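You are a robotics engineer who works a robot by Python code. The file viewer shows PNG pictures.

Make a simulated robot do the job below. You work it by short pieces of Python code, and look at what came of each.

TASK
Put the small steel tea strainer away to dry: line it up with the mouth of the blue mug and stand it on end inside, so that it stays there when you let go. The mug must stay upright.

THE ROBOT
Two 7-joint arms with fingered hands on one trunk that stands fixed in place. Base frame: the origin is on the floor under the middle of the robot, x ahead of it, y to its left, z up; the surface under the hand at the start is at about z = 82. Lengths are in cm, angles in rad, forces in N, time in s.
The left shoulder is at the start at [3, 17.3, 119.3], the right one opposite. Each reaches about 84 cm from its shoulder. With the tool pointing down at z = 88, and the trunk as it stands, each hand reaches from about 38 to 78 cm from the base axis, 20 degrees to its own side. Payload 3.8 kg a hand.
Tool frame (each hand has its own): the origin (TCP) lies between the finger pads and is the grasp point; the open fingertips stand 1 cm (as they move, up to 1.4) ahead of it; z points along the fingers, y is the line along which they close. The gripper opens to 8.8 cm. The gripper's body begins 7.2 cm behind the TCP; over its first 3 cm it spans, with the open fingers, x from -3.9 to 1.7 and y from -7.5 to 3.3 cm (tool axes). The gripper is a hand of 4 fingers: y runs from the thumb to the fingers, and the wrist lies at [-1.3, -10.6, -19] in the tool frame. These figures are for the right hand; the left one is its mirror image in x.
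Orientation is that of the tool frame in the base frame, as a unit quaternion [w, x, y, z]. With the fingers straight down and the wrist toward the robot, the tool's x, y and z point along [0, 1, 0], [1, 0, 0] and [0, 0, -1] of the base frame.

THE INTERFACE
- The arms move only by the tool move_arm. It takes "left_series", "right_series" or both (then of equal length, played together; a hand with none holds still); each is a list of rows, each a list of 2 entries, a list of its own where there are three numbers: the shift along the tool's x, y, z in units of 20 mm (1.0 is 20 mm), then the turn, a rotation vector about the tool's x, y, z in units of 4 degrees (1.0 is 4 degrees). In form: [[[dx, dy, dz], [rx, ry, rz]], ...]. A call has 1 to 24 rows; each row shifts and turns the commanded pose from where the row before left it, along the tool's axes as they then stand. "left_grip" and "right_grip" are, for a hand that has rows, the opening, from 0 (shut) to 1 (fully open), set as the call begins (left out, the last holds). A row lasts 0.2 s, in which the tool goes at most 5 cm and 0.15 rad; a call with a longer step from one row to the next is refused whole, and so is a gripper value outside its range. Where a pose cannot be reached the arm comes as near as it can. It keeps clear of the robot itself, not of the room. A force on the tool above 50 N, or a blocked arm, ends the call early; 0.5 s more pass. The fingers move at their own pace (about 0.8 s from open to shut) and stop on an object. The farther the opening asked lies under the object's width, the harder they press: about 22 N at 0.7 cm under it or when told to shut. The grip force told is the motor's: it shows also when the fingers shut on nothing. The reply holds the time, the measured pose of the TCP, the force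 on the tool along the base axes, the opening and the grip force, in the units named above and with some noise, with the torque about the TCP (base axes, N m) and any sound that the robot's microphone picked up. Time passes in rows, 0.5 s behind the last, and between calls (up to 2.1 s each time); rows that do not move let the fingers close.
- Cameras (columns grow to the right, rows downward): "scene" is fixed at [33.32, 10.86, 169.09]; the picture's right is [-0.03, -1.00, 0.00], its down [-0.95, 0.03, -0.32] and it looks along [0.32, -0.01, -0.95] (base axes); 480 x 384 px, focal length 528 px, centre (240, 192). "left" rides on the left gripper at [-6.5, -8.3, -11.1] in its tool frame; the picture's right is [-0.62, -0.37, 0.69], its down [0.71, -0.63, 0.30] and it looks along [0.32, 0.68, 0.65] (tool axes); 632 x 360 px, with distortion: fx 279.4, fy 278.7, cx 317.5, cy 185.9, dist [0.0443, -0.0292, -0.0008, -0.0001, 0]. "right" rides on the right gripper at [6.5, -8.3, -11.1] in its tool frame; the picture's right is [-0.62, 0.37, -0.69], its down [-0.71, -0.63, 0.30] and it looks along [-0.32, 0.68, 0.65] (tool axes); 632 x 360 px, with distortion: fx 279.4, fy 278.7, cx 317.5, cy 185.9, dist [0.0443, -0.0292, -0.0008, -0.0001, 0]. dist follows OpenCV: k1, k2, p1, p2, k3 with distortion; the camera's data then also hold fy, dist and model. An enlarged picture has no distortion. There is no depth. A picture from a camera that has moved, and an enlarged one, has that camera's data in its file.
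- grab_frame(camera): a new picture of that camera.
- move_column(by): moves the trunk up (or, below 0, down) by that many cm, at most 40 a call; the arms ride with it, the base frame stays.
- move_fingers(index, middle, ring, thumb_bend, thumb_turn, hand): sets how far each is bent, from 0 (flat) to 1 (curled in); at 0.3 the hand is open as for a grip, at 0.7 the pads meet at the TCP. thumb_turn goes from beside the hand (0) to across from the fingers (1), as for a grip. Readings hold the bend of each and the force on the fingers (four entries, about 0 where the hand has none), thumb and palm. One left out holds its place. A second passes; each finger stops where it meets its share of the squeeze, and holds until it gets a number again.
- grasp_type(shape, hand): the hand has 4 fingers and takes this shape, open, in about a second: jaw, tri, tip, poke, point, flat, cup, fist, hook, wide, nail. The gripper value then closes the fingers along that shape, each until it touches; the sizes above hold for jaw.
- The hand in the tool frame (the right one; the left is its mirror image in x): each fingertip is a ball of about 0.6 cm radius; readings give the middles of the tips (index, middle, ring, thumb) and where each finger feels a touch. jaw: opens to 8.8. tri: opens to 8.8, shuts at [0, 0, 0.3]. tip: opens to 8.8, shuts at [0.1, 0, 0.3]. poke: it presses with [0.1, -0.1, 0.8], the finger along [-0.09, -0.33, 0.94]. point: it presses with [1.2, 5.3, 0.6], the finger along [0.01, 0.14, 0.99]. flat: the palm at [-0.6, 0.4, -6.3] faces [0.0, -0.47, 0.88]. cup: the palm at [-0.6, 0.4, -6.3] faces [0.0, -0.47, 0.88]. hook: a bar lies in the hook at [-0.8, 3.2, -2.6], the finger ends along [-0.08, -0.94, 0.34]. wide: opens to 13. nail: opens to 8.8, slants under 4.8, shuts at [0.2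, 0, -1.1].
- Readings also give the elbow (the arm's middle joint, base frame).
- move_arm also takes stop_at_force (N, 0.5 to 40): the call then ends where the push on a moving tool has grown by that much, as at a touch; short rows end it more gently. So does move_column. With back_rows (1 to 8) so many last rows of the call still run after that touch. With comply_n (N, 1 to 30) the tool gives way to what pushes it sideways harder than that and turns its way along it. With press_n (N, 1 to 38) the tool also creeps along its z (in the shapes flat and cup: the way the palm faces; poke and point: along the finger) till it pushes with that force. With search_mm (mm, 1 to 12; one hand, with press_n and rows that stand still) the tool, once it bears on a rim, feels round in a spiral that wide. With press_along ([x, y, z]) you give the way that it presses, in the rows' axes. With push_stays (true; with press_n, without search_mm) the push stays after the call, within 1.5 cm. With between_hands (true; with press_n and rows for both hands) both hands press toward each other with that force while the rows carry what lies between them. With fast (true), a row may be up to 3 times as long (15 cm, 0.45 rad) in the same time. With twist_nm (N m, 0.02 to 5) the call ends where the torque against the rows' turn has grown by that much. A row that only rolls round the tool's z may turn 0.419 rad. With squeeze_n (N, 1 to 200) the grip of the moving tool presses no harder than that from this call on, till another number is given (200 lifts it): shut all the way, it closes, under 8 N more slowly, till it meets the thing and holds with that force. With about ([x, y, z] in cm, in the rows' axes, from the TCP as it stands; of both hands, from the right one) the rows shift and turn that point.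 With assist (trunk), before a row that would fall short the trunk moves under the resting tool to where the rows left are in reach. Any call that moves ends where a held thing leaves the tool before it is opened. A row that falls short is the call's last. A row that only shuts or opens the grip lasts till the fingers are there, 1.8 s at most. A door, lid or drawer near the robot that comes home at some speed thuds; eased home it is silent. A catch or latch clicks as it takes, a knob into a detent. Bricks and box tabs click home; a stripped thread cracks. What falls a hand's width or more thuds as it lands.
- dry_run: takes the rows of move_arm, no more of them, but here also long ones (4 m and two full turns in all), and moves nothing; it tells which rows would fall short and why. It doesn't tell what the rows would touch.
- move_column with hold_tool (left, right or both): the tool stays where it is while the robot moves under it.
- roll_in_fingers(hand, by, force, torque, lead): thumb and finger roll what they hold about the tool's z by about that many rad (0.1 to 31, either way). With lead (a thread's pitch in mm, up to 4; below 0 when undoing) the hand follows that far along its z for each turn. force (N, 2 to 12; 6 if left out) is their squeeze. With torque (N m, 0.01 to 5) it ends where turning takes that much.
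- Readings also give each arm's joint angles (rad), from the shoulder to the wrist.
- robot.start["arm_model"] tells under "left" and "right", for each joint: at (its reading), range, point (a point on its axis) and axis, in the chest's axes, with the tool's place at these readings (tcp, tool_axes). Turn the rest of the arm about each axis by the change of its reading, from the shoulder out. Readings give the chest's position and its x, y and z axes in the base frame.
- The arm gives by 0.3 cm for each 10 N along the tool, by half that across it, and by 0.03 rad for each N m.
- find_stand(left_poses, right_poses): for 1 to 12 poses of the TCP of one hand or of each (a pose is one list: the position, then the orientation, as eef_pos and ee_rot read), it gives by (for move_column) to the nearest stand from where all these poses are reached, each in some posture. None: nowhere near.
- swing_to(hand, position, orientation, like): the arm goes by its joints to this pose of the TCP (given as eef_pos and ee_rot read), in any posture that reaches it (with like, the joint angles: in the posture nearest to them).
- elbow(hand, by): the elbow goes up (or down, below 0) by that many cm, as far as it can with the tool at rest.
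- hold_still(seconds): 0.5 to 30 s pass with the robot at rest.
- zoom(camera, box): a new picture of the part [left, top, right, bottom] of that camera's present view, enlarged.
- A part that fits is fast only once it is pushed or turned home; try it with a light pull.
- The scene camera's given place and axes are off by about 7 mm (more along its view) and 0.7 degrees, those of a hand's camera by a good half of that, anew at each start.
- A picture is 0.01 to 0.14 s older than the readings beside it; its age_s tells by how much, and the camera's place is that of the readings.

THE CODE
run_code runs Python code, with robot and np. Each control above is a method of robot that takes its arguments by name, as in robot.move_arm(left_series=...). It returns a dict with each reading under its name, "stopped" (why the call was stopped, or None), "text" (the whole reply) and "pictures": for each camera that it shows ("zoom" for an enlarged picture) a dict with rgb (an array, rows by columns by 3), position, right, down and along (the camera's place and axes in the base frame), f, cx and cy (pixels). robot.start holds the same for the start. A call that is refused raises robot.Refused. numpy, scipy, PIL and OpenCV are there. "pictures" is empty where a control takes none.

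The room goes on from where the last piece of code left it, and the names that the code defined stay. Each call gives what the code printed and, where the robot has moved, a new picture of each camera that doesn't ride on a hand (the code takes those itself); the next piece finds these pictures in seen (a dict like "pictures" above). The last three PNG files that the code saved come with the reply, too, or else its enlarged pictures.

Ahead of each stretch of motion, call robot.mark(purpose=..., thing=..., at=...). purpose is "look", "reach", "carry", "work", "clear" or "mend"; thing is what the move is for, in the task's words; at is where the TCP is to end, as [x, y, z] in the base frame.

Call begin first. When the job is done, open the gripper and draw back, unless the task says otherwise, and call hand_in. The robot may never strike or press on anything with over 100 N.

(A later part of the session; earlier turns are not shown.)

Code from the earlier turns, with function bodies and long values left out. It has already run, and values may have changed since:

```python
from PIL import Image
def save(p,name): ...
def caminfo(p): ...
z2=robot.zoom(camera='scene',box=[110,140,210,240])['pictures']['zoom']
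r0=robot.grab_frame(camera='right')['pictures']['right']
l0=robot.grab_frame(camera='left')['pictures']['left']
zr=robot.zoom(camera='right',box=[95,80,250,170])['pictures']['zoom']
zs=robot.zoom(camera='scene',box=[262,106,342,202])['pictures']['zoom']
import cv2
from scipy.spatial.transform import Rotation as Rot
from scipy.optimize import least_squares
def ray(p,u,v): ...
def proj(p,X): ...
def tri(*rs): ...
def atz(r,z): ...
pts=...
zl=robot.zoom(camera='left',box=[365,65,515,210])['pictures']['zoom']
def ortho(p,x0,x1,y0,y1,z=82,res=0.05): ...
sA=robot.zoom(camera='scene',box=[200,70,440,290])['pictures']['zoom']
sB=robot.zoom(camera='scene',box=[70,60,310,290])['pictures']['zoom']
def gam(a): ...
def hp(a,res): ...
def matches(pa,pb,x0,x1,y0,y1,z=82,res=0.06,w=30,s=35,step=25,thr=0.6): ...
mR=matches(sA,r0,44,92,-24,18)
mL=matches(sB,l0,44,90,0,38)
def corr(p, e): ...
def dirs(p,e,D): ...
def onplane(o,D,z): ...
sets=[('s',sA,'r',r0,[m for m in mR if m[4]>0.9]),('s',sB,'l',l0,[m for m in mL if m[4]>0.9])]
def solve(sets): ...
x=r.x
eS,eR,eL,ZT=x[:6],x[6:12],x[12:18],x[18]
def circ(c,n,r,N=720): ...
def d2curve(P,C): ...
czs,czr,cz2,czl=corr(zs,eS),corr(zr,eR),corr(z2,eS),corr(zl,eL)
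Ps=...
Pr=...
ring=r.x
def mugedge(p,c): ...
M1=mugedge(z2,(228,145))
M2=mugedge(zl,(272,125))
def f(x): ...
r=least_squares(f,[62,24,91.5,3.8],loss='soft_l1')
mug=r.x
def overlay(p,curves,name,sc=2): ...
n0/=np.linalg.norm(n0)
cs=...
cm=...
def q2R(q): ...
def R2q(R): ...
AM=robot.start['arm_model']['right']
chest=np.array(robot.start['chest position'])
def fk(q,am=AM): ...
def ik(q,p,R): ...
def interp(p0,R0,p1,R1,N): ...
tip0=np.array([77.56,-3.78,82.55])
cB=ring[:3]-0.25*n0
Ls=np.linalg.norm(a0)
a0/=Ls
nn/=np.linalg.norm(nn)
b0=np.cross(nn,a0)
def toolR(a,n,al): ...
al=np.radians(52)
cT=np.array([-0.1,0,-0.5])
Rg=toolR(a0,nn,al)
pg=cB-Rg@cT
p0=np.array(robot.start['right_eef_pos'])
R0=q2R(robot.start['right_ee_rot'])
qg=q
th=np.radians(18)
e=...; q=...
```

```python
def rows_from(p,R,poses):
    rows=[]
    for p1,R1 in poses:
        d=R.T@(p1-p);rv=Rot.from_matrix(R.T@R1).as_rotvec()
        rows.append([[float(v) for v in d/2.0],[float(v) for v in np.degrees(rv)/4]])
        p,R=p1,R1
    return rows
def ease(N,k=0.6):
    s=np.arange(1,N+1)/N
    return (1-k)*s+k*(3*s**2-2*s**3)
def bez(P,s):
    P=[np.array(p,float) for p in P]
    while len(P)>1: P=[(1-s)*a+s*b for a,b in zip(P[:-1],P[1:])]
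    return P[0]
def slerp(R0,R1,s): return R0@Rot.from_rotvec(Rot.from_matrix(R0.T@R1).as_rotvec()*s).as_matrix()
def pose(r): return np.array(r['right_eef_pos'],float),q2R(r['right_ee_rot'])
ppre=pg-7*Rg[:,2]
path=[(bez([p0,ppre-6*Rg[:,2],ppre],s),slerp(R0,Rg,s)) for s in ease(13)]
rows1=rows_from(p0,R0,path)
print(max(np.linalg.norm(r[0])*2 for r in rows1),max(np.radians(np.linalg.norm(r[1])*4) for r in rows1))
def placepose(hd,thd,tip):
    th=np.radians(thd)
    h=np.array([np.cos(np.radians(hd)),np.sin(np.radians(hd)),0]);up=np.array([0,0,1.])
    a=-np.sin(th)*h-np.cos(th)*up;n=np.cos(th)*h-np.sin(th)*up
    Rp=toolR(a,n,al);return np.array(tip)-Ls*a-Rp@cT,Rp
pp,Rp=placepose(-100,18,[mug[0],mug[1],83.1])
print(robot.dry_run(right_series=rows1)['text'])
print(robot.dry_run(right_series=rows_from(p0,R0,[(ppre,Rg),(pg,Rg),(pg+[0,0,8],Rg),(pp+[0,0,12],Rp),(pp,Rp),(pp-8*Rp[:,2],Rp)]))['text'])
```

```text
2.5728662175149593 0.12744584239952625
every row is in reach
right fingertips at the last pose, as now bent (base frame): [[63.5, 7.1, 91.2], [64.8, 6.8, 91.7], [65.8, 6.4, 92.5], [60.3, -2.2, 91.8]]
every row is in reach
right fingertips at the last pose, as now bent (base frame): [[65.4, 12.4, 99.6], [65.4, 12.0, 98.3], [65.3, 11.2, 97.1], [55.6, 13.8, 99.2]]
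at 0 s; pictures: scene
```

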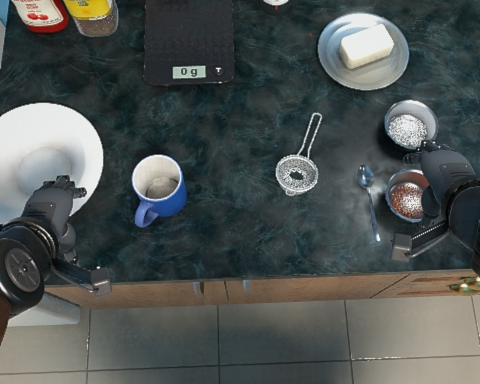

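```python
robot.mark(purpose='reach',thing='small steel tea strainer',at=[float(v) for v in pg])
r=robot.grasp_type(shape='tri',hand='right')
p,R=pose(r)
r=robot.move_arm(right_series=rows_from(p,R,path),right_grip=1.0)
def show(r):
    for k in r:
        if k.startswith('right') or k in('stopped','t','chest position'): print(k,r[k])
show(r); rpre=r
print(ppre,R2q(Rg))
r1=robot.grab_frame(camera='right')['pictures']['right'];save(r1,'r1.png')
```

```text
stopped None
t 4.2
right_eef_pos [62.17, 2.35, 91.91]
right_ee_rot [0.205, 0.175, 0.962, -0.053]
right_ft_force [0.2, 0.5, -0.7]
right_torque [0.0, 0.0, -0.01]
right_finger_gap 8.64
right_gripper_force 0.1
right_shape tri
right_bend [0.31, 0.3, 0.95, 0.3, 0.97]
right_finger forces [0.0, 0.0, 0.0, 0.0, 0.0, 0.0]
right_fingertips [[0.65, 4.9, 0.13], [-0.62, 5.04, 0.29], [-2.13, -0.54, -4.71], [0.02, -4.93, 0.13]]
right_joint angles [-0.134, 1.154, 0.063, 1.414, 0.623, 0.016, -1.932]
right_elbow [33.66, -16.32, 129.82]
right joints allow a turn about the tool's z of [2.618, -1.047]
chest position [0.06, -0.05, 119.24]
[62.16  2.42 91.78] [0.2047165717789852, 0.17422353035282923, 0.9617133353312186, -0.053336173058809735]
at 4 s; pictures: scene, r1.png
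```

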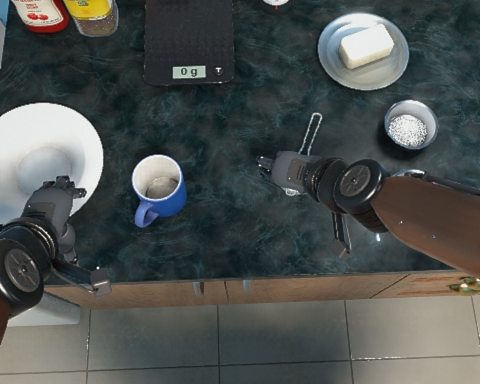

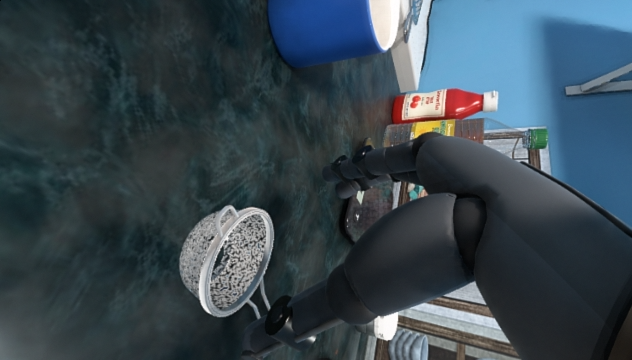

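```python
print(caminfo(r1))
zr1=robot.zoom(camera='right',box=[150,190,310,340])['pictures']['zoom']
zm1=robot.zoom(camera='right',box=[255,0,425,85])['pictures']['zoom']
m01=matches(r0,r1,46,80,-6,22,z=82.4,w=25,s=20,step=20); ms1=matches(sB,r1,46,80,-4,26,z=82.4,w=25,s=35,step=20)
print(len(m01),len(ms1))
sets=[('s',sA,'r',r0,[m for m in mR if m[4]>0.9]),('s',sB,'l',l0,[m for m in mL if m[4]>0.9]),('r',r0,'r',r1,[m for m in m01 if m[4]>0.85]),('s',sB,'r',r1,[m for m in ms1 if m[4]>0.85])]
print([len(s[4]) for s in sets])
r=solve(sets);x=r.x;print(x[:6],x[6:12],x[12:18],x[18],np.degrees(x[[3,4,5,9,10,11,15,16,17]]),np.std(r.fun[:-19])*0.1)
print(np.sqrt(np.diag(np.linalg.inv(r.jac.T@r.jac))))
eS2,eR2,eL2,ZT2=x[:6],x[6:12],x[12:18],x[18]
overlay(corr(zr1,eR),cs,'a.png')
overlay(corr(zm1,eR),cm,'b.png')
```

```text
{'position': array([49.37, -1.45, 99.51]), 'right': array([0.4 , 0.27, 0.88]), 'down': array([ 0.5 , -0.87,  0.04]), 'along': array([ 0.77,  0.42, -0.48]), 'f': 279.4, 'cx': 317.5, 'cy': 185.9, 'fy': 278.7, 'dist': array([ 0.04, -0.03, -0.  , -0.  ,  0.  ]), 'model': 'radial', 'age_s': 0.097}
152 240
[170, 179, 134, 210]
[-0.74  0.05 -0.55  0.01 -0.    0.01] [-0.04  0.09  0.71  0.   -0.    0.01] [ 0.18 -0.14 -0.25 -0.   -0.   -0.  ] 82.37577637215041 [ 0.49 -0.09  0.66  0.22 -0.04  0.38 -0.08 -0.05 -0.03] 0.023523026055847468
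[0.22 0.25 0.3  0.   0.   0.   0.17 0.04 0.21 0.   0.   0.   0.15 0.11
 0.25 0.   0.   0.   0.26]
at 4 s; pictures: a.png, b.png
```

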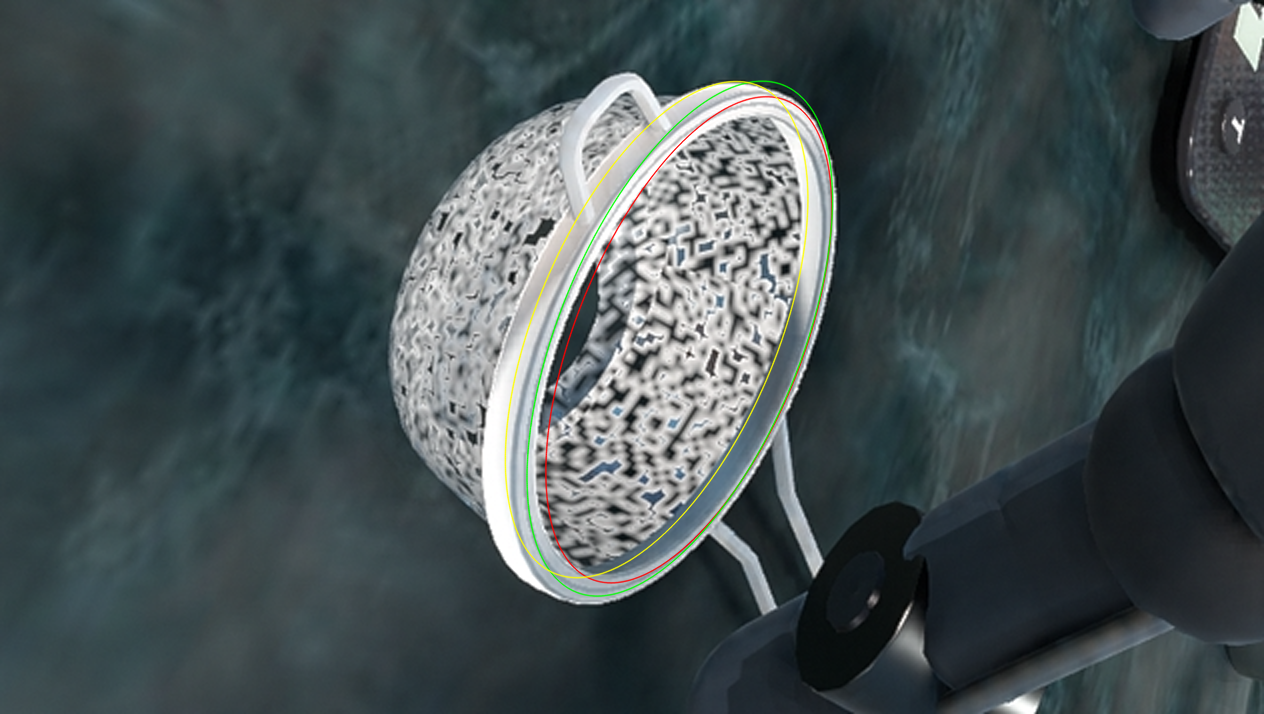

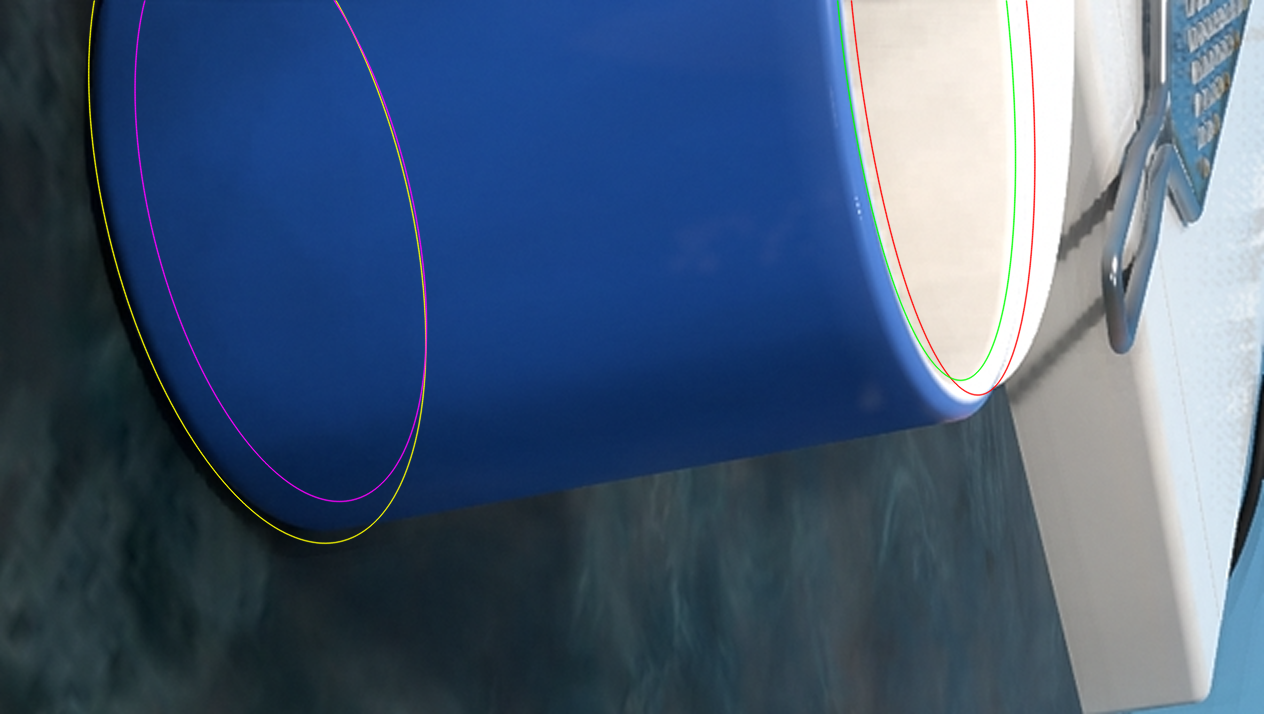

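```python
eS,eR,eL,ZT=eS2,eR2,eL2,ZT2
czs,czr,cz2,czl,czr1=corr(zs,eS),corr(zr,eR),corr(z2,eS),corr(zl,eL),corr(zr1,eR)
Pr1=np.array([(525,470),(540,370),(585,265),(640,180),(700,122),(760,102),(800,125),(822,190),(815,280),(780,395),(720,500),(660,560),(595,585),(545,555)])/2
def f(x):
    C=circ(x[:3],[x[3],x[4],1],x[5])
    return np.r_[d2curve(Ps,proj(czs,C)),d2curve(Pr,proj(czr,C)),d2curve(Pr1,proj(czr1,C))*0.7]
r=least_squares(f,ring);ring=r.x;print('ring',ring,np.std(r.fun))
def f(x):
    C=circ(x[:3],[0,0,1],x[3])
    return np.r_[d2curve(M1,proj(cz2,C)),d2curve(M2,proj(czl,C))]
r=least_squares(f,mug,loss='soft_l1');mug=r.x;print('mug',mug,np.std(r.fun))
K={}
for k,(a,b) in pts.items():
    K[k],e=tri(ray(czs,a[0]/2,a[1]/2),ray(czr,*b));print(k,K[k],e)
n0=np.array([ring[3],ring[4],1]);n0/=np.linalg.norm(n0)
cs=[(circ(ring[:3],n0,ring[5]),(255,0,0)),(circ(ring[:3]-0.1*n0,n0,ring[5]+0.25),(0,255,0)),(circ(ring[:3]-0.45*n0,n0,ring[5]+0.2),(255,255,0))]
overlay(czr1,cs,'a.png')
p,R=pose(rpre);cr1=corr(r1,eR)
fs=[]
for t in rpre['right_fingertips']:
    X=p+R@np.array(t);fs.append((circ(X,X-cr1['position'],0.6),(255,0,0)))
overlay(cr1,fs+cs,'b.png')
```

```text
ring [64.95  1.15 85.9   0.25 -0.08  3.39] 1.280062321734369
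mug [62.63 23.97 91.97  3.81] 0.34200271560215617
tip [77.7  -3.9  82.39] [0.06, 0.06]
kinkL [69.79 -0.29 84.85] [0.0, 0.0]
kinkR [69.55 -1.39 84.57] [0.02, 0.02]
hook [60.44  2.74 87.22] [0.01, 0.01]
hookL [62.01  3.13 86.62] [0.02, 0.02]
hookR [61.42  1.67 86.66] [0.0, 0.0]
hole [65.62  0.85 82.32] [0.01, 0.01]
at 4 s; pictures: a.png, b.png
```

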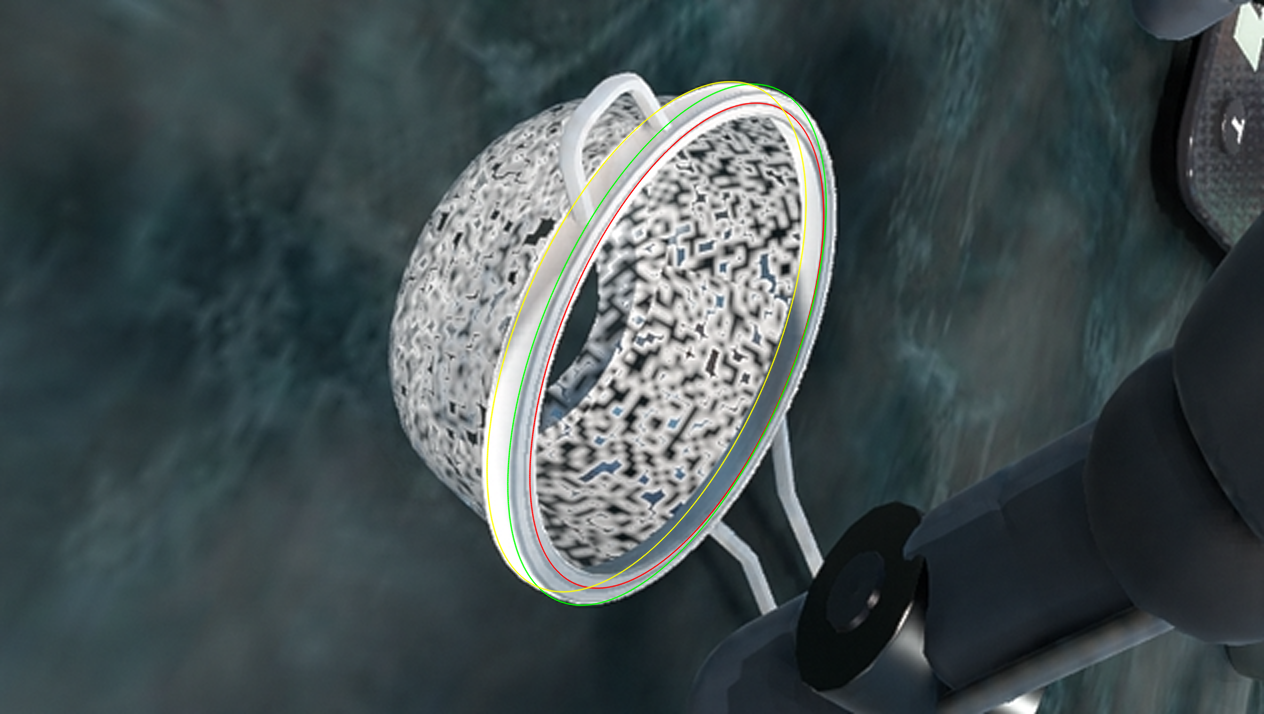

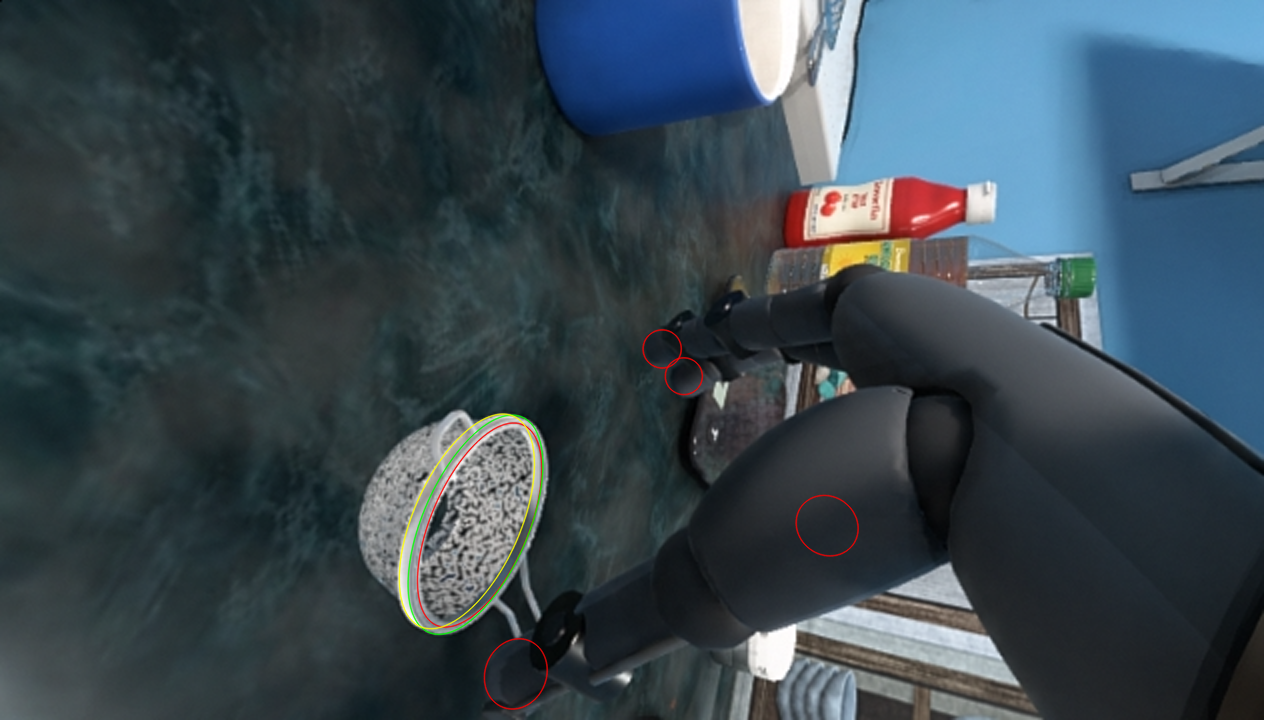

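```python
tip0=K['tip']+[0,0,0.08];cB=ring[:3]-0.2*n0
a0=tip0-cB;Ls=np.linalg.norm(a0);a0/=Ls
nn=n0-a0*(n0@a0);nn/=np.linalg.norm(nn);b0=np.cross(nn,a0)
al=np.radians(62);cT=np.array([-0.13,0,0.1])
Rg=toolR(a0,nn,al);pg=cB-Rg@cT;print(pg,Ls)
p,R=pose(rpre)
path=[(bez([p,pg-3.5*Rg[:,2],pg],s),slerp(R,Rg,min(1,s*1.3))) for s in ease(7,0.9)]
robot.mark(purpose='reach',thing='small steel tea strainer',at=[float(v) for v in pg])
r=robot.move_arm(right_series=rows_from(p,R,path))
show(r);rg=r
r2=robot.grab_frame(camera='right')['pictures']['right']
z=robot.zoom(camera='right',box=[200,120,420,360])['pictures']['zoom']
p,R=pose(r);cr=corr(r2,eR)
def tipsC(r,cam):
    p,R=pose(r)
    return [(circ(p+R@np.array(t),p+R@np.array(t)-cam['position'],0.6),(255,0,255)) for t in r['right_fingertips']]
overlay(corr(z,eR),tipsC(r,cr)+cs,'a.png')
print('ring centre in tool',R.T@(cB-p))
```

```text
[64.76  1.22 85.77] 14.140845119218024
stopped None
t 6.1
right_eef_pos [64.7, 1.27, 85.57]
right_ee_rot [0.126, 0.181, 0.975, -0.036]
right_ft_force [-0.6, 0.0, 0.7]
right_torque [-0.01, -0.01, -0.01]
right_finger_gap 8.64
right_gripper_force 0.1
right_shape tri
right_bend [0.31, 0.3, 0.95, 0.3, 0.97]
right_finger forces [0.0, 0.1, 0.0, 0.1, 0.0, 0.0]
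right_fingertips [[0.65, 4.9, 0.13], [-0.62, 5.04, 0.29], [-2.13, -0.54, -4.71], [0.02, -4.93, 0.13]]
right_joint angles [-0.145, 1.396, -0.117, 1.023, 0.698, 0.353, -1.833]
right_elbow [35.27, -14.18, 122.7]
right joints allow a turn about the tool's z of [2.269, -0.349]
chest position [0.02, 0.08, 119.29]
ring centre in tool [-0.25 -0.03 -0.07]
at 6 s; pictures: scene, a.png
```

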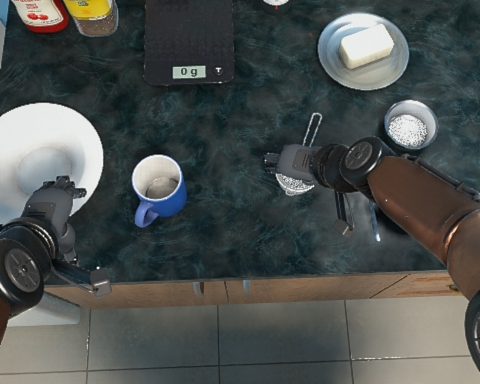

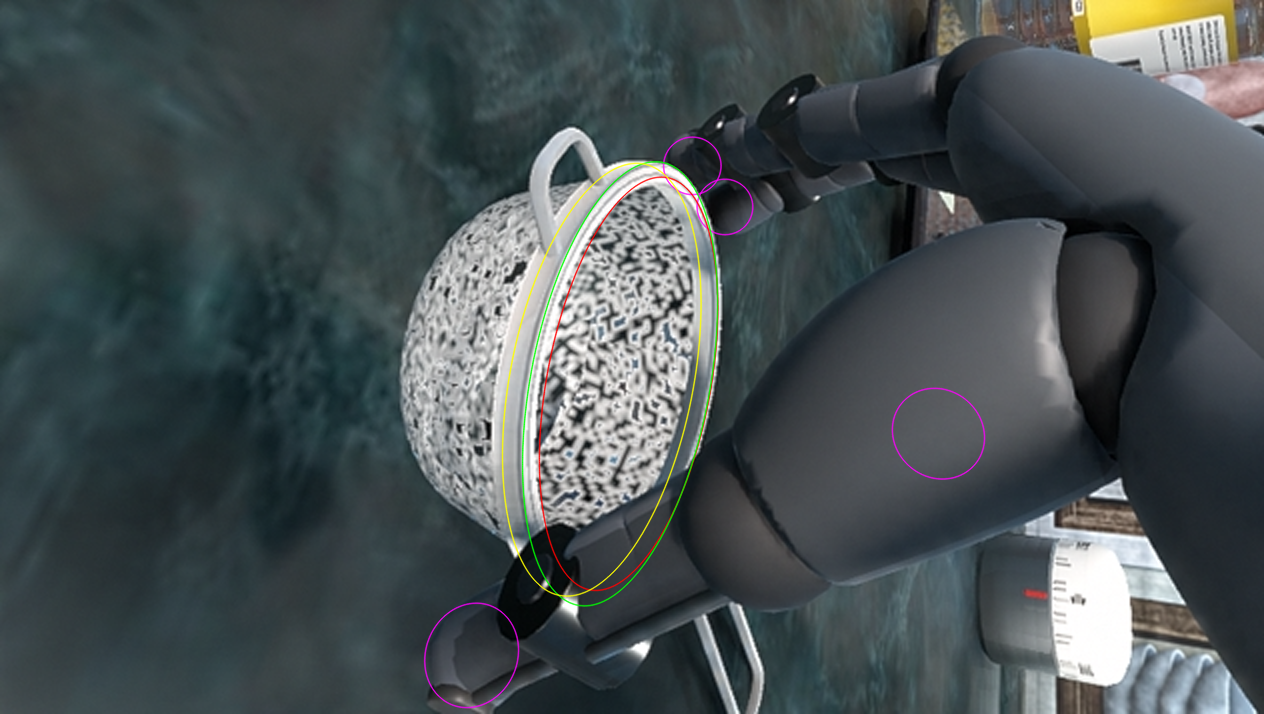

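```python
p,R=pose(rg)
pt=p+R@np.array([-0.1,0,-0.17])
robot.mark(purpose='reach',thing='small steel tea strainer',at=[float(v) for v in pt])
r=robot.move_arm(right_series=rows_from(p,R,[(pt,R)]*5),right_grip=0.0,squeeze_n=7)
show(r);rc=r
z=robot.zoom(camera='right',box=[200,120,420,360])['pictures']['zoom']
overlay(corr(z,eR),tipsC(r,corr(z,eR))+cs,'a.png')
```

```text
stopped None
t 7.5
right_eef_pos [64.74, 1.14, 85.53]
right_ee_rot [0.127, 0.181, 0.975, -0.035]
right_ft_force [0.1, 0.1, -0.8]
right_mean force [-0.07, 0.11, 0.09]
right_torque [0.01, -0.03, -0.01]
right_finger_gap 6.09
right_gripper_force 7.3
right_shape tri
right_bend [0.43, 0.42, 0.96, 0.43, 0.99]
right_finger forces [2.6, 2.1, 0.1, 0.1, 4.7, 0.1]
right_fingertips [[0.71, 3.56, 0.37], [-0.69, 3.64, 0.26], [-2.05, -0.6, -4.78], [0.03, -3.66, 0.28]]
right_touch [[0.65, 3.11, 0.25], [-0.8, 3.18, 0.3], None, [-0.02, -3.14, 0.03]]
right_joint angles [-0.145, 1.391, -0.117, 1.026, 0.696, 0.354, -1.833]
right_elbow [35.1, -14.01, 122.9]
right joints allow a turn about the tool's z of [2.269, -0.349]
chest position [0.02, 0.07, 119.29]
at 7 s; pictures: scene, a.png
```

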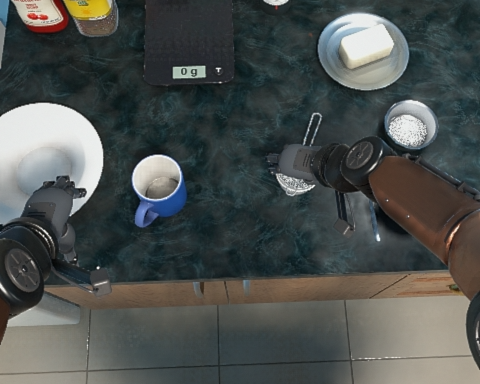

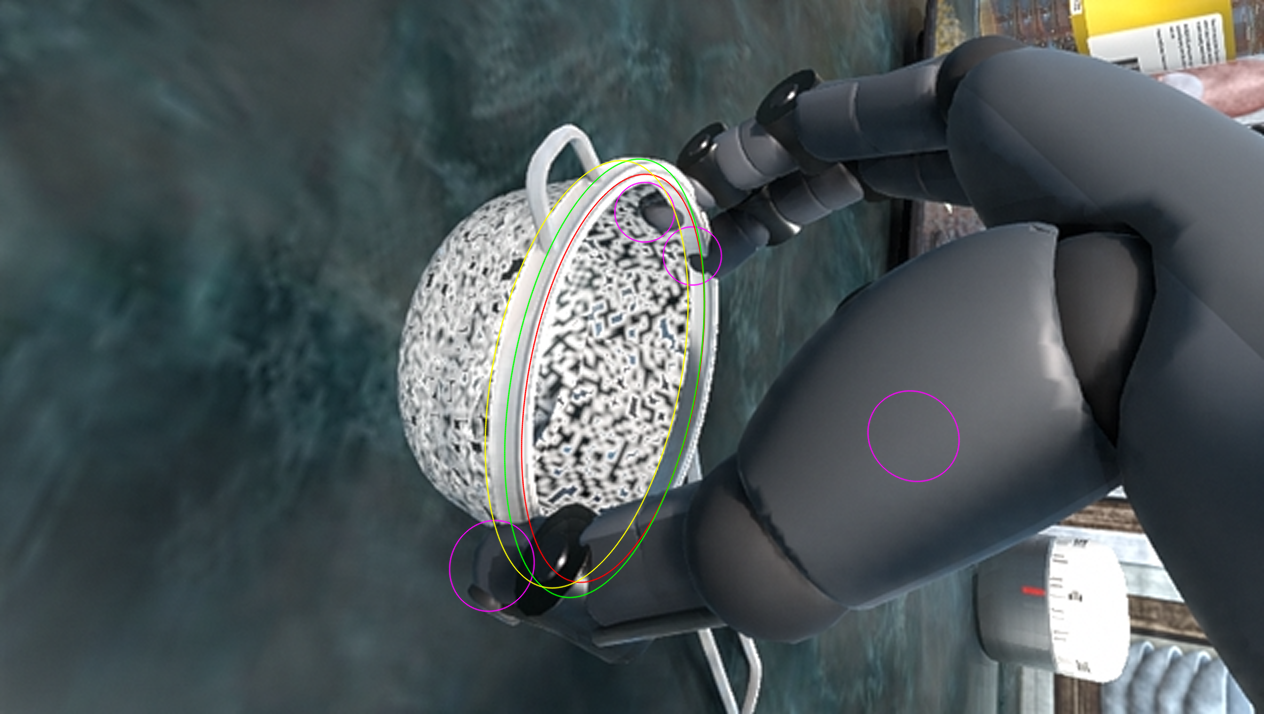

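```python
pc,Rc=pose(rc)
# strainer in the tool frame
cT=Rc.T@(cB-pc);aT=Rc.T@a0;nT=Rc.T@nn;tipT=Rc.T@(tip0-pc)
print(cT,aT,nT,tipT)
def placepose(hd,thd,tip):
    th=np.radians(thd)
    h=np.array([np.cos(np.radians(hd)),np.sin(np.radians(hd)),0]);up=np.array([0,0,1.])
    a=-np.sin(th)*h-np.cos(th)*up;n=np.cos(th)*h-np.sin(th)*up
    Rp=np.stack([a,n,np.cross(a,n)],1)@np.stack([aT,nT,np.cross(aT,nT)],1).T
    return np.array(tip)-Rp@tipT,Rp
HD=-98
pa,Ra=placepose(HD,17,[mug[0],mug[1],94.0])
pp,Rp=placepose(HD,17,[mug[0],mug[1],83.0])
print(pa,pp)
S=ease(30,0.7)
def rs(s): 
    u=np.clip((s-0.06)/0.9,0,1);return 0.5*u+0.5*(3*u*u-2*u**3)
cpath=[(bez([pc,pc+[0,0,17],pa+[0,-9,5],pa],s),slerp(Rc,Ra,rs(s))) for s in S]
q=np.array(rc['right_joint angles'])
for i,(p,R) in enumerate(cpath):
    t=p+R@tipT;q,e=ik(q,p,R)
    if i%2: print(i,p,'tip',t,'r',round(np.linalg.norm(t[:2]-mug[:2]),1),q)
rows=rows_from(pc,Rc,cpath)
print(max(np.linalg.norm(r[0])*2 for r in rows),max(np.radians(np.linalg.norm(r[1])*4) for r in rows))
print(robot.dry_run(right_series=rows_from(pc,Rc,cpath[1::2]+[(pp,Rp),(pp-8*Rp[:,2],Rp)]))['text'])
```

```text
[-0.18  0.08 -0.14] [-0.88 -0.    0.47] [-0.47 -0.   -0.88] [-12.63   0.06   6.57]
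[ 62.    20.06 107.67] [62.   20.06 96.67]
1 [64.73  1.16 86.99] tip [77.69 -3.87 83.93] r 31.7 [-0.16  1.36 -0.12  1.06  0.7   0.36 -1.82]
3 [64.7   1.3  89.19] tip [77.59 -3.81 85.98] r 31.6 [-0.18  1.3  -0.14  1.09  0.7   0.38 -1.79]
5 [64.61  1.64 91.92] tip [77.15 -3.78 87.92] r 31.3 [-0.19  1.25 -0.14  1.12  0.73  0.42 -1.73]
7 [64.45  2.27 94.96] tip [76.37 -3.5  89.75] r 30.7 [-0.18  1.2  -0.13  1.13  0.77  0.47 -1.65]
9 [64.21  3.26 98.07] tip [75.16 -2.75 91.24] r 29.5 [-0.17  1.15 -0.1   1.15  0.83  0.52 -1.56]
11 [ 63.91   4.6  101.05] tip [73.5  -1.27 92.32] r 27.5 [-0.15  1.1  -0.05  1.18  0.92  0.54 -1.47]
13 [ 63.56   6.28 103.7 ] tip [71.46  1.08 93.06] r 24.5 [-0.1   1.07  0.03  1.23  1.05  0.52 -1.4 ]
15 [ 63.19   8.22 105.87] tip [69.27  4.29 93.62] r 20.8 [-0.04  1.05  0.15  1.3   1.21  0.46 -1.4 ]
17 [ 62.84  10.33 107.48] tip [67.19  8.1  94.11] r 16.5 [ 0.05  1.06  0.33  1.38  1.46  0.36 -1.51]
19 [ 62.53  12.48 108.48] tip [65.46 12.08 94.55] r 12.2 [ 0.12  1.11  0.49  1.45  1.88  0.31 -1.83]
21 [ 62.29  14.56 108.91] tip [64.18 15.83 94.86] r 8.3 [ 0.06  1.12  0.44  1.49  2.24  0.41 -2.  ]
23 [ 62.13  16.45 108.88] tip [63.34 19.04 94.94] r 5.0 [ 0.01  1.15  0.41  1.5   2.45  0.5  -2.04]
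25 [ 62.05  18.05 108.54] tip [62.84 21.54 94.76] r 2.4 [-0.03  1.18  0.4   1.5   2.56  0.56 -2.06]
27 [ 62.01  19.27 108.07] tip [62.64 23.19 94.4 ] r 0.8 [-0.06  1.21  0.4   1.48  2.62  0.59 -2.07]
29 [ 62.    20.06 107.67] tip [62.63 23.97 94.  ] r 0.0 [-0.07  1.23  0.39  1.46  2.63  0.59 -2.08]
1.6490537683263249 0.12604834105353166
every row is in reach
right fingertips at the last pose, as now bent (base frame): [[64.5, 12.5, 99.1], [64.6, 12.1, 97.8], [59.7, 7.5, 97.4], [57.3, 13.3, 98.5]]
at 7 s; pictures: scene
```

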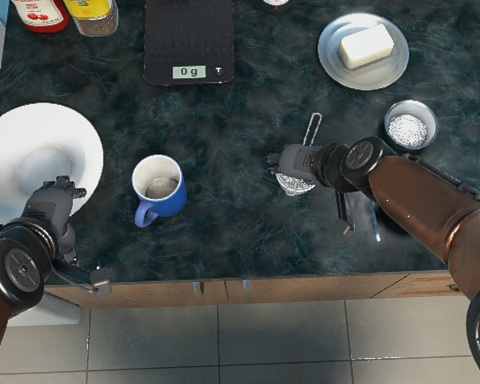

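```python
robot.mark(purpose='carry',thing='small steel tea strainer',at=[float(v) for v in pp])
r=robot.move_arm(right_series=rows_from(pc,Rc,cpath[:8]))
show(r);rl=r
z=robot.zoom(camera='right',box=[200,120,420,360])['pictures']['zoom']
def model(p,R):
    c=p+R@cT;a=R@aT;n=R@nT;b=np.cross(n,a)
    return [(circ(c+0.2*n,n,3.39),(255,0,0)),(np.array([c+3.6*a+1.1*b,c+5.3*a+0.58*b,c+13.7*a+0.8*b,c+Ls*a,c+13.7*a-0.8*b,c+5.3*a-0.58*b,c+3.6*a-1.1*b]),(0,255,0))]
overlay(corr(z,eR),model(*pose(r)),'a.png')
z=robot.zoom(camera='scene',box=[240,80,360,220])['pictures']['zoom']
overlay(corr(z,eS),model(*pose(r)),'b.png')
```

```text
stopped None
t 9.6
right_eef_pos [64.54, 2.43, 95.17]
right_ee_rot [0.058, 0.244, 0.968, 0.033]
right_ft_force [0.0, 0.1, -0.7]
right_torque [-0.01, 0.03, 0.0]
right_finger_gap 5.87
right_gripper_force 6.9
right_shape tri
right_bend [0.44, 0.42, 1.0, 0.43, 0.99]
right_finger forces [4.0, 3.0, 0.0, 0.0, 6.7, 0.1]
right_fingertips [[0.64, 3.54, 0.28], [-0.77, 3.61, 0.28], [-2.2, -0.33, -5.43], [0.02, -3.56, 0.35]]
right_touch [[0.69, 3.08, 0.3], [-0.79, 3.18, 0.26], None, [-0.05, -3.23, 0.05]]
right_joint angles [-0.176, 1.197, -0.115, 1.126, 0.74, 0.48, -1.632]
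right_elbow [33.9, -15.73, 128.92]
right joints allow a turn about the tool's z of [2.269, -0.524]
chest position [0.02, 0.07, 119.29]
at 10 s; pictures: scene, a.png, b.png
```

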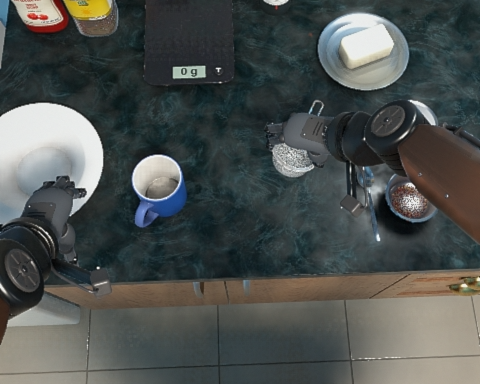

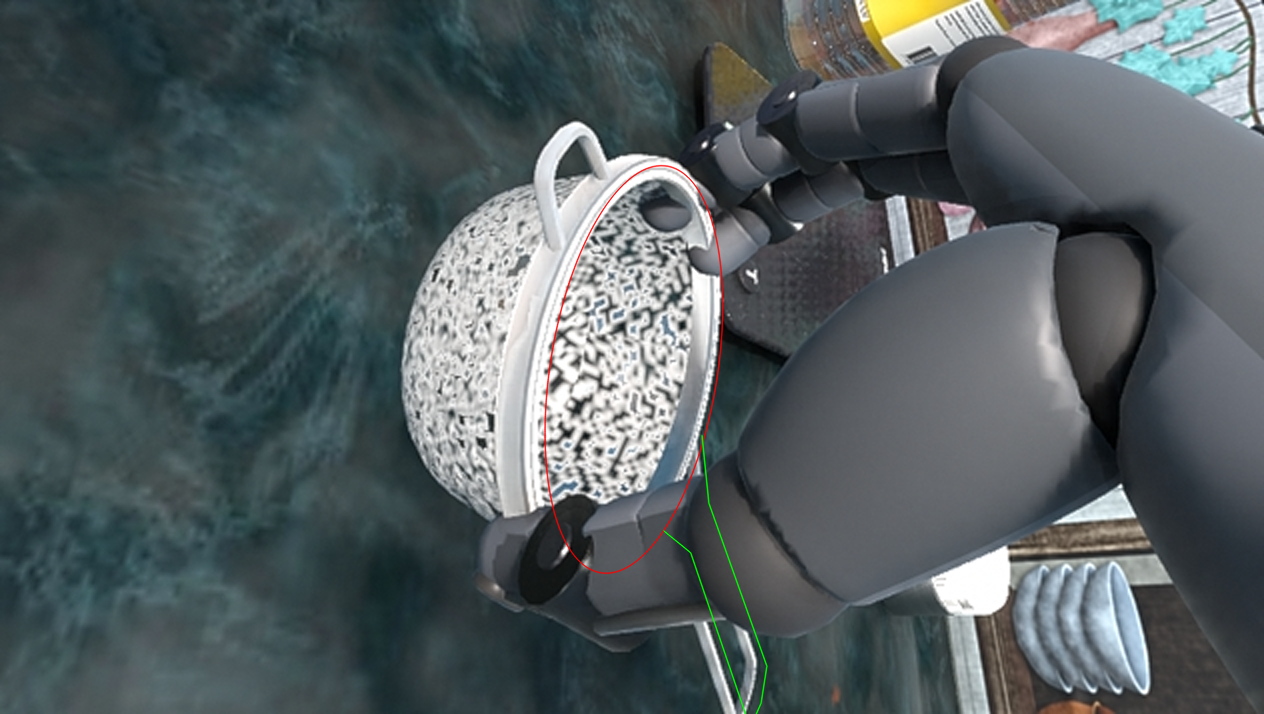

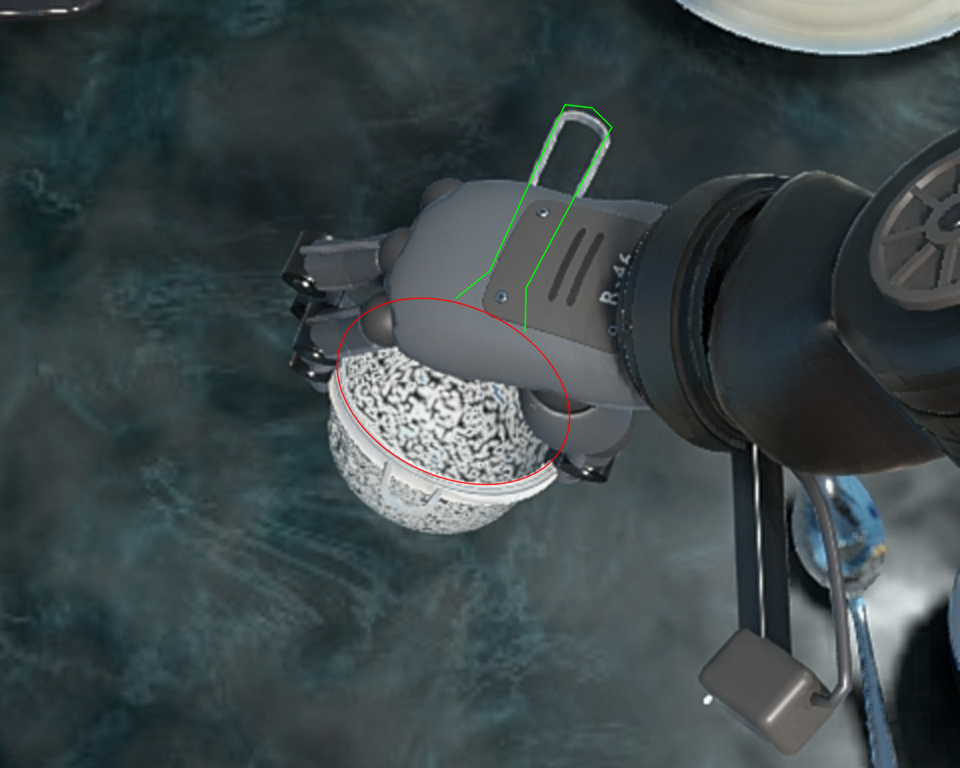

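```python
p,R=pose(rl)
robot.mark(purpose='carry',thing='small steel tea strainer',at=[float(v) for v in pp])
r=robot.move_arm(right_series=rows_from(*cpath[7],cpath[8:]))
show(r);ra=r
print(pa,np.degrees(Rot.from_matrix(Ra.T@pose(r)[1]).as_rotvec()))
cm=[(circ(mug[:3],[0,0,1],mug[3]),(255,0,0))]
zR=robot.zoom(camera='right',box=[200,120,420,360])['pictures']['zoom']
overlay(corr(zR,eR),model(*pose(r))+cm,'a.png')
zS=robot.zoom(camera='scene',box=[120,110,230,230])['pictures']['zoom']
overlay(corr(zS,eS),model(*pose(r))+cm,'b.png')
zL=robot.zoom(camera='left',box=[200,0,520,210])['pictures']['zoom']
overlay(corr(zL,eL),model(*pose(r))+cm,'c.png')
```

```text
stopped None
t 14.4
right_eef_pos [62.18, 20.15, 107.97]
right_ee_rot [-0.418, 0.582, 0.507, 0.48]
right_ft_force [0.1, -0.8, 0.1]
right_torque [0.01, -0.02, 0.02]
right_finger_gap 5.86
right_gripper_force 6.3
right_shape tri
right_bend [0.44, 0.43, 1.0, 0.43, 0.99]
right_finger forces [3.7, 3.1, 0.0, 0.1, 6.6, 0.0]
right_fingertips [[0.64, 3.54, 0.28], [-0.77, 3.61, 0.28], [-2.09, -0.26, -5.48], [-0.11, -3.6, 0.21]]
right_touch [[0.78, 3.08, 0.27], [-0.81, 3.21, 0.31], None, [-0.1, -3.24, 0.11]]
right_joint angles [-0.106, 1.216, 0.344, 1.456, 2.623, 0.604, -2.012]
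right_elbow [34.21, -16.12, 128.32]
right joints allow a turn about the tool's z of [1.745, -1.396]
chest position [0.11, 0.02, 119.27]
[ 62.    20.06 107.67] [0.03 0.33 0.1 ]
at 14 s; pictures: scene, a.png, b.png, c.png
```

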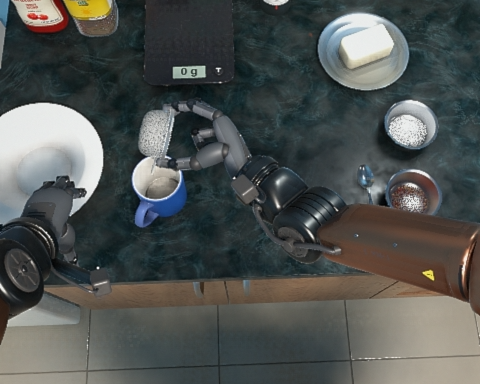

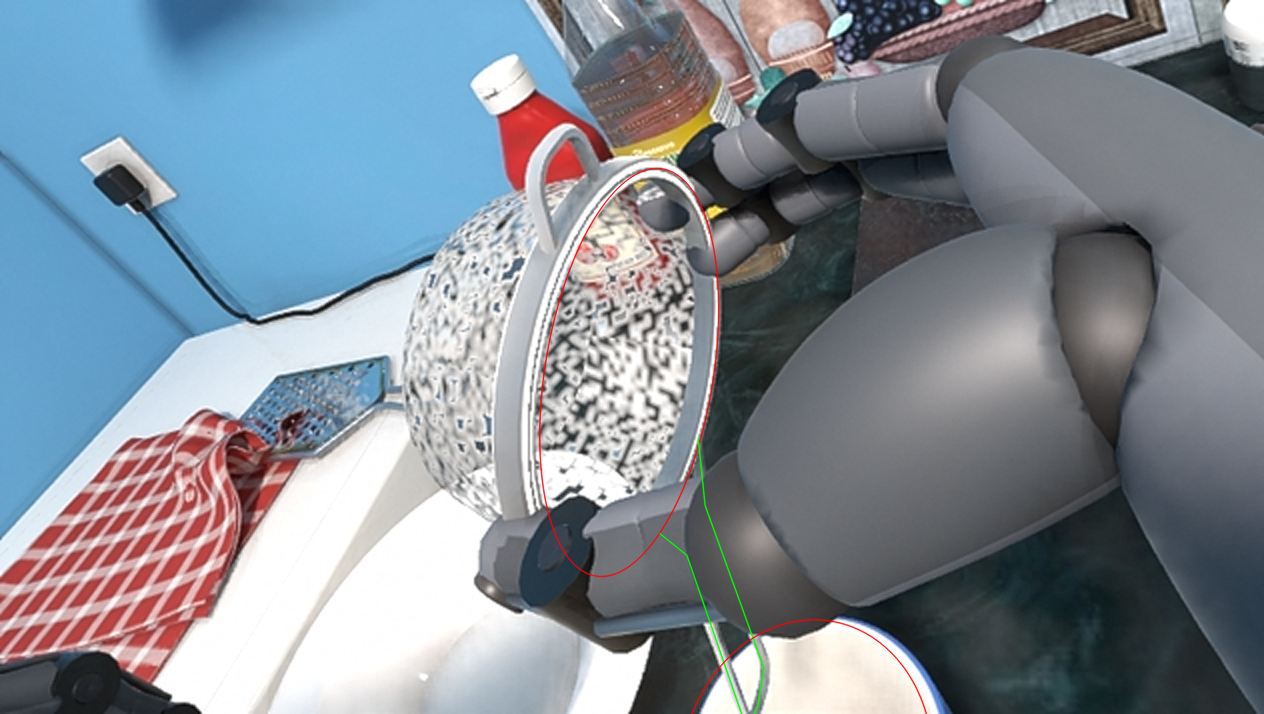

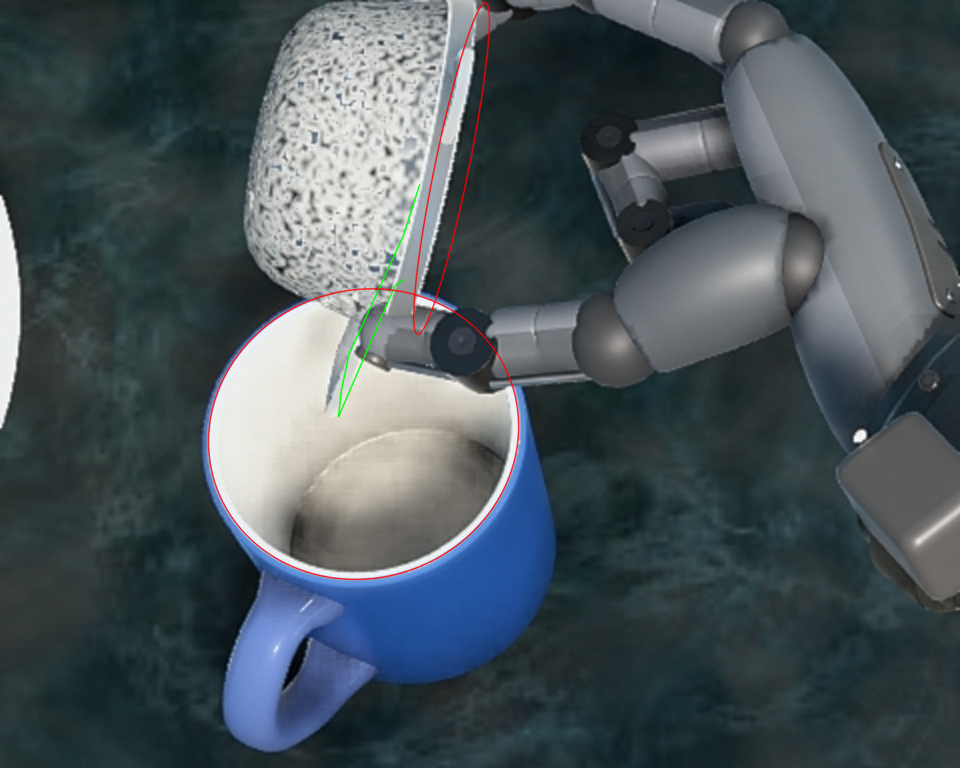

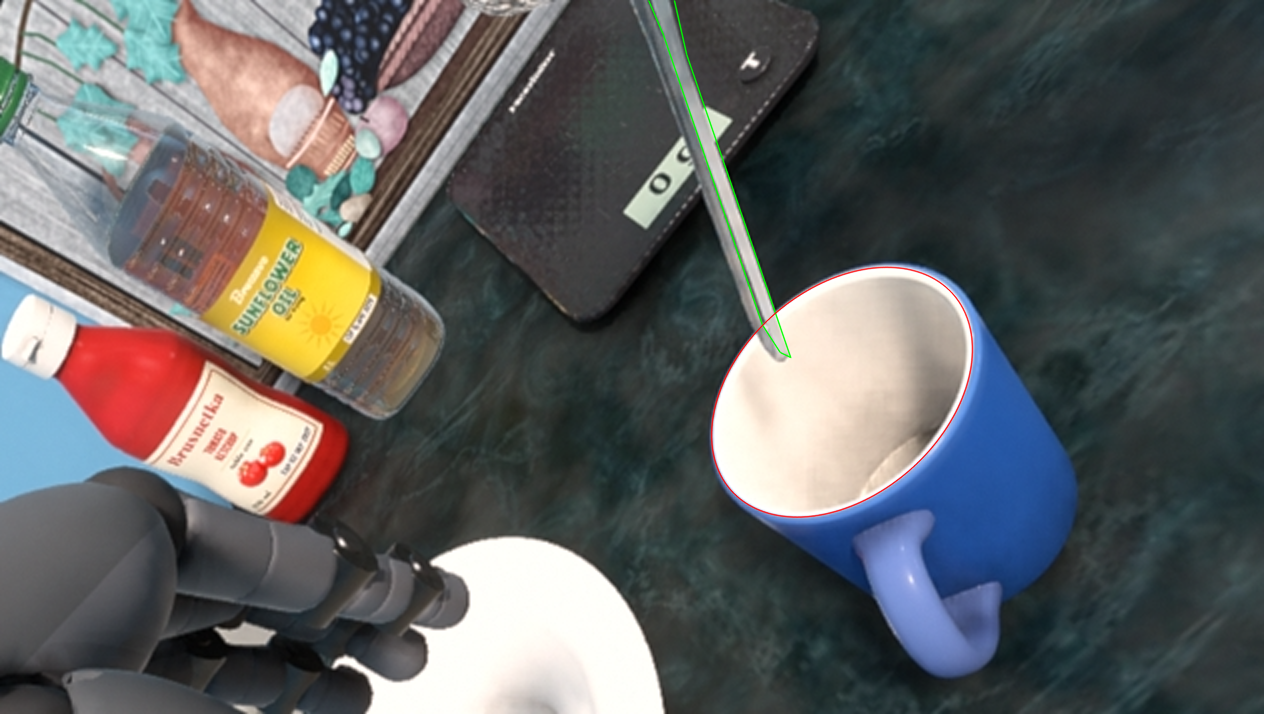

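```python
F1=np.array([(369,410),(380,372),(410,332),(450,305),(490,290),(530,286),(580,294),(620,316)])/2
F2=np.array([(570,403),(590,367),(625,333),(668,308)])/2*[1,714/720]
def f(x):
    C=circ([mug[0],mug[1],x[0]],[0,0,1],x[1])
    return np.r_[d2curve(F1,proj(cz2,C)),d2curve(F2,proj(czl,C))]
rr=least_squares(f,[83,3.3]);print('floor',rr.x,rr.fun)
p,R=pose(ra)
print('tip model',p+R@tipT)
print('tip seen',tri(ray(corr(zS,eS),329/2,414/2),ray(corr(zL,eL),781/2,359/2)))
zS2=robot.zoom(camera='scene',box=[120,90,200,190])['pictures']['zoom']
overlay(corr(zS2,eS),model(*pose(ra))+cm,'b.png')
zL2=robot.zoom(camera='left',box=[340,0,470,140])['pictures']['zoom']
overlay(corr(zL2,eL),model(*pose(ra))+cm,'c.png')
```

```text
floor [83.12  3.38] [-0.5   0.24 -0.26 -1.15 -0.85 -0.56  0.69  1.39 -0.58  0.43  0.54  0.78]
tip model [62.79 24.15 94.32]
tip seen (array([61.97, 24.32, 94.99]), [0.0, 0.0])
at 14 s; pictures: b.png, c.png
```

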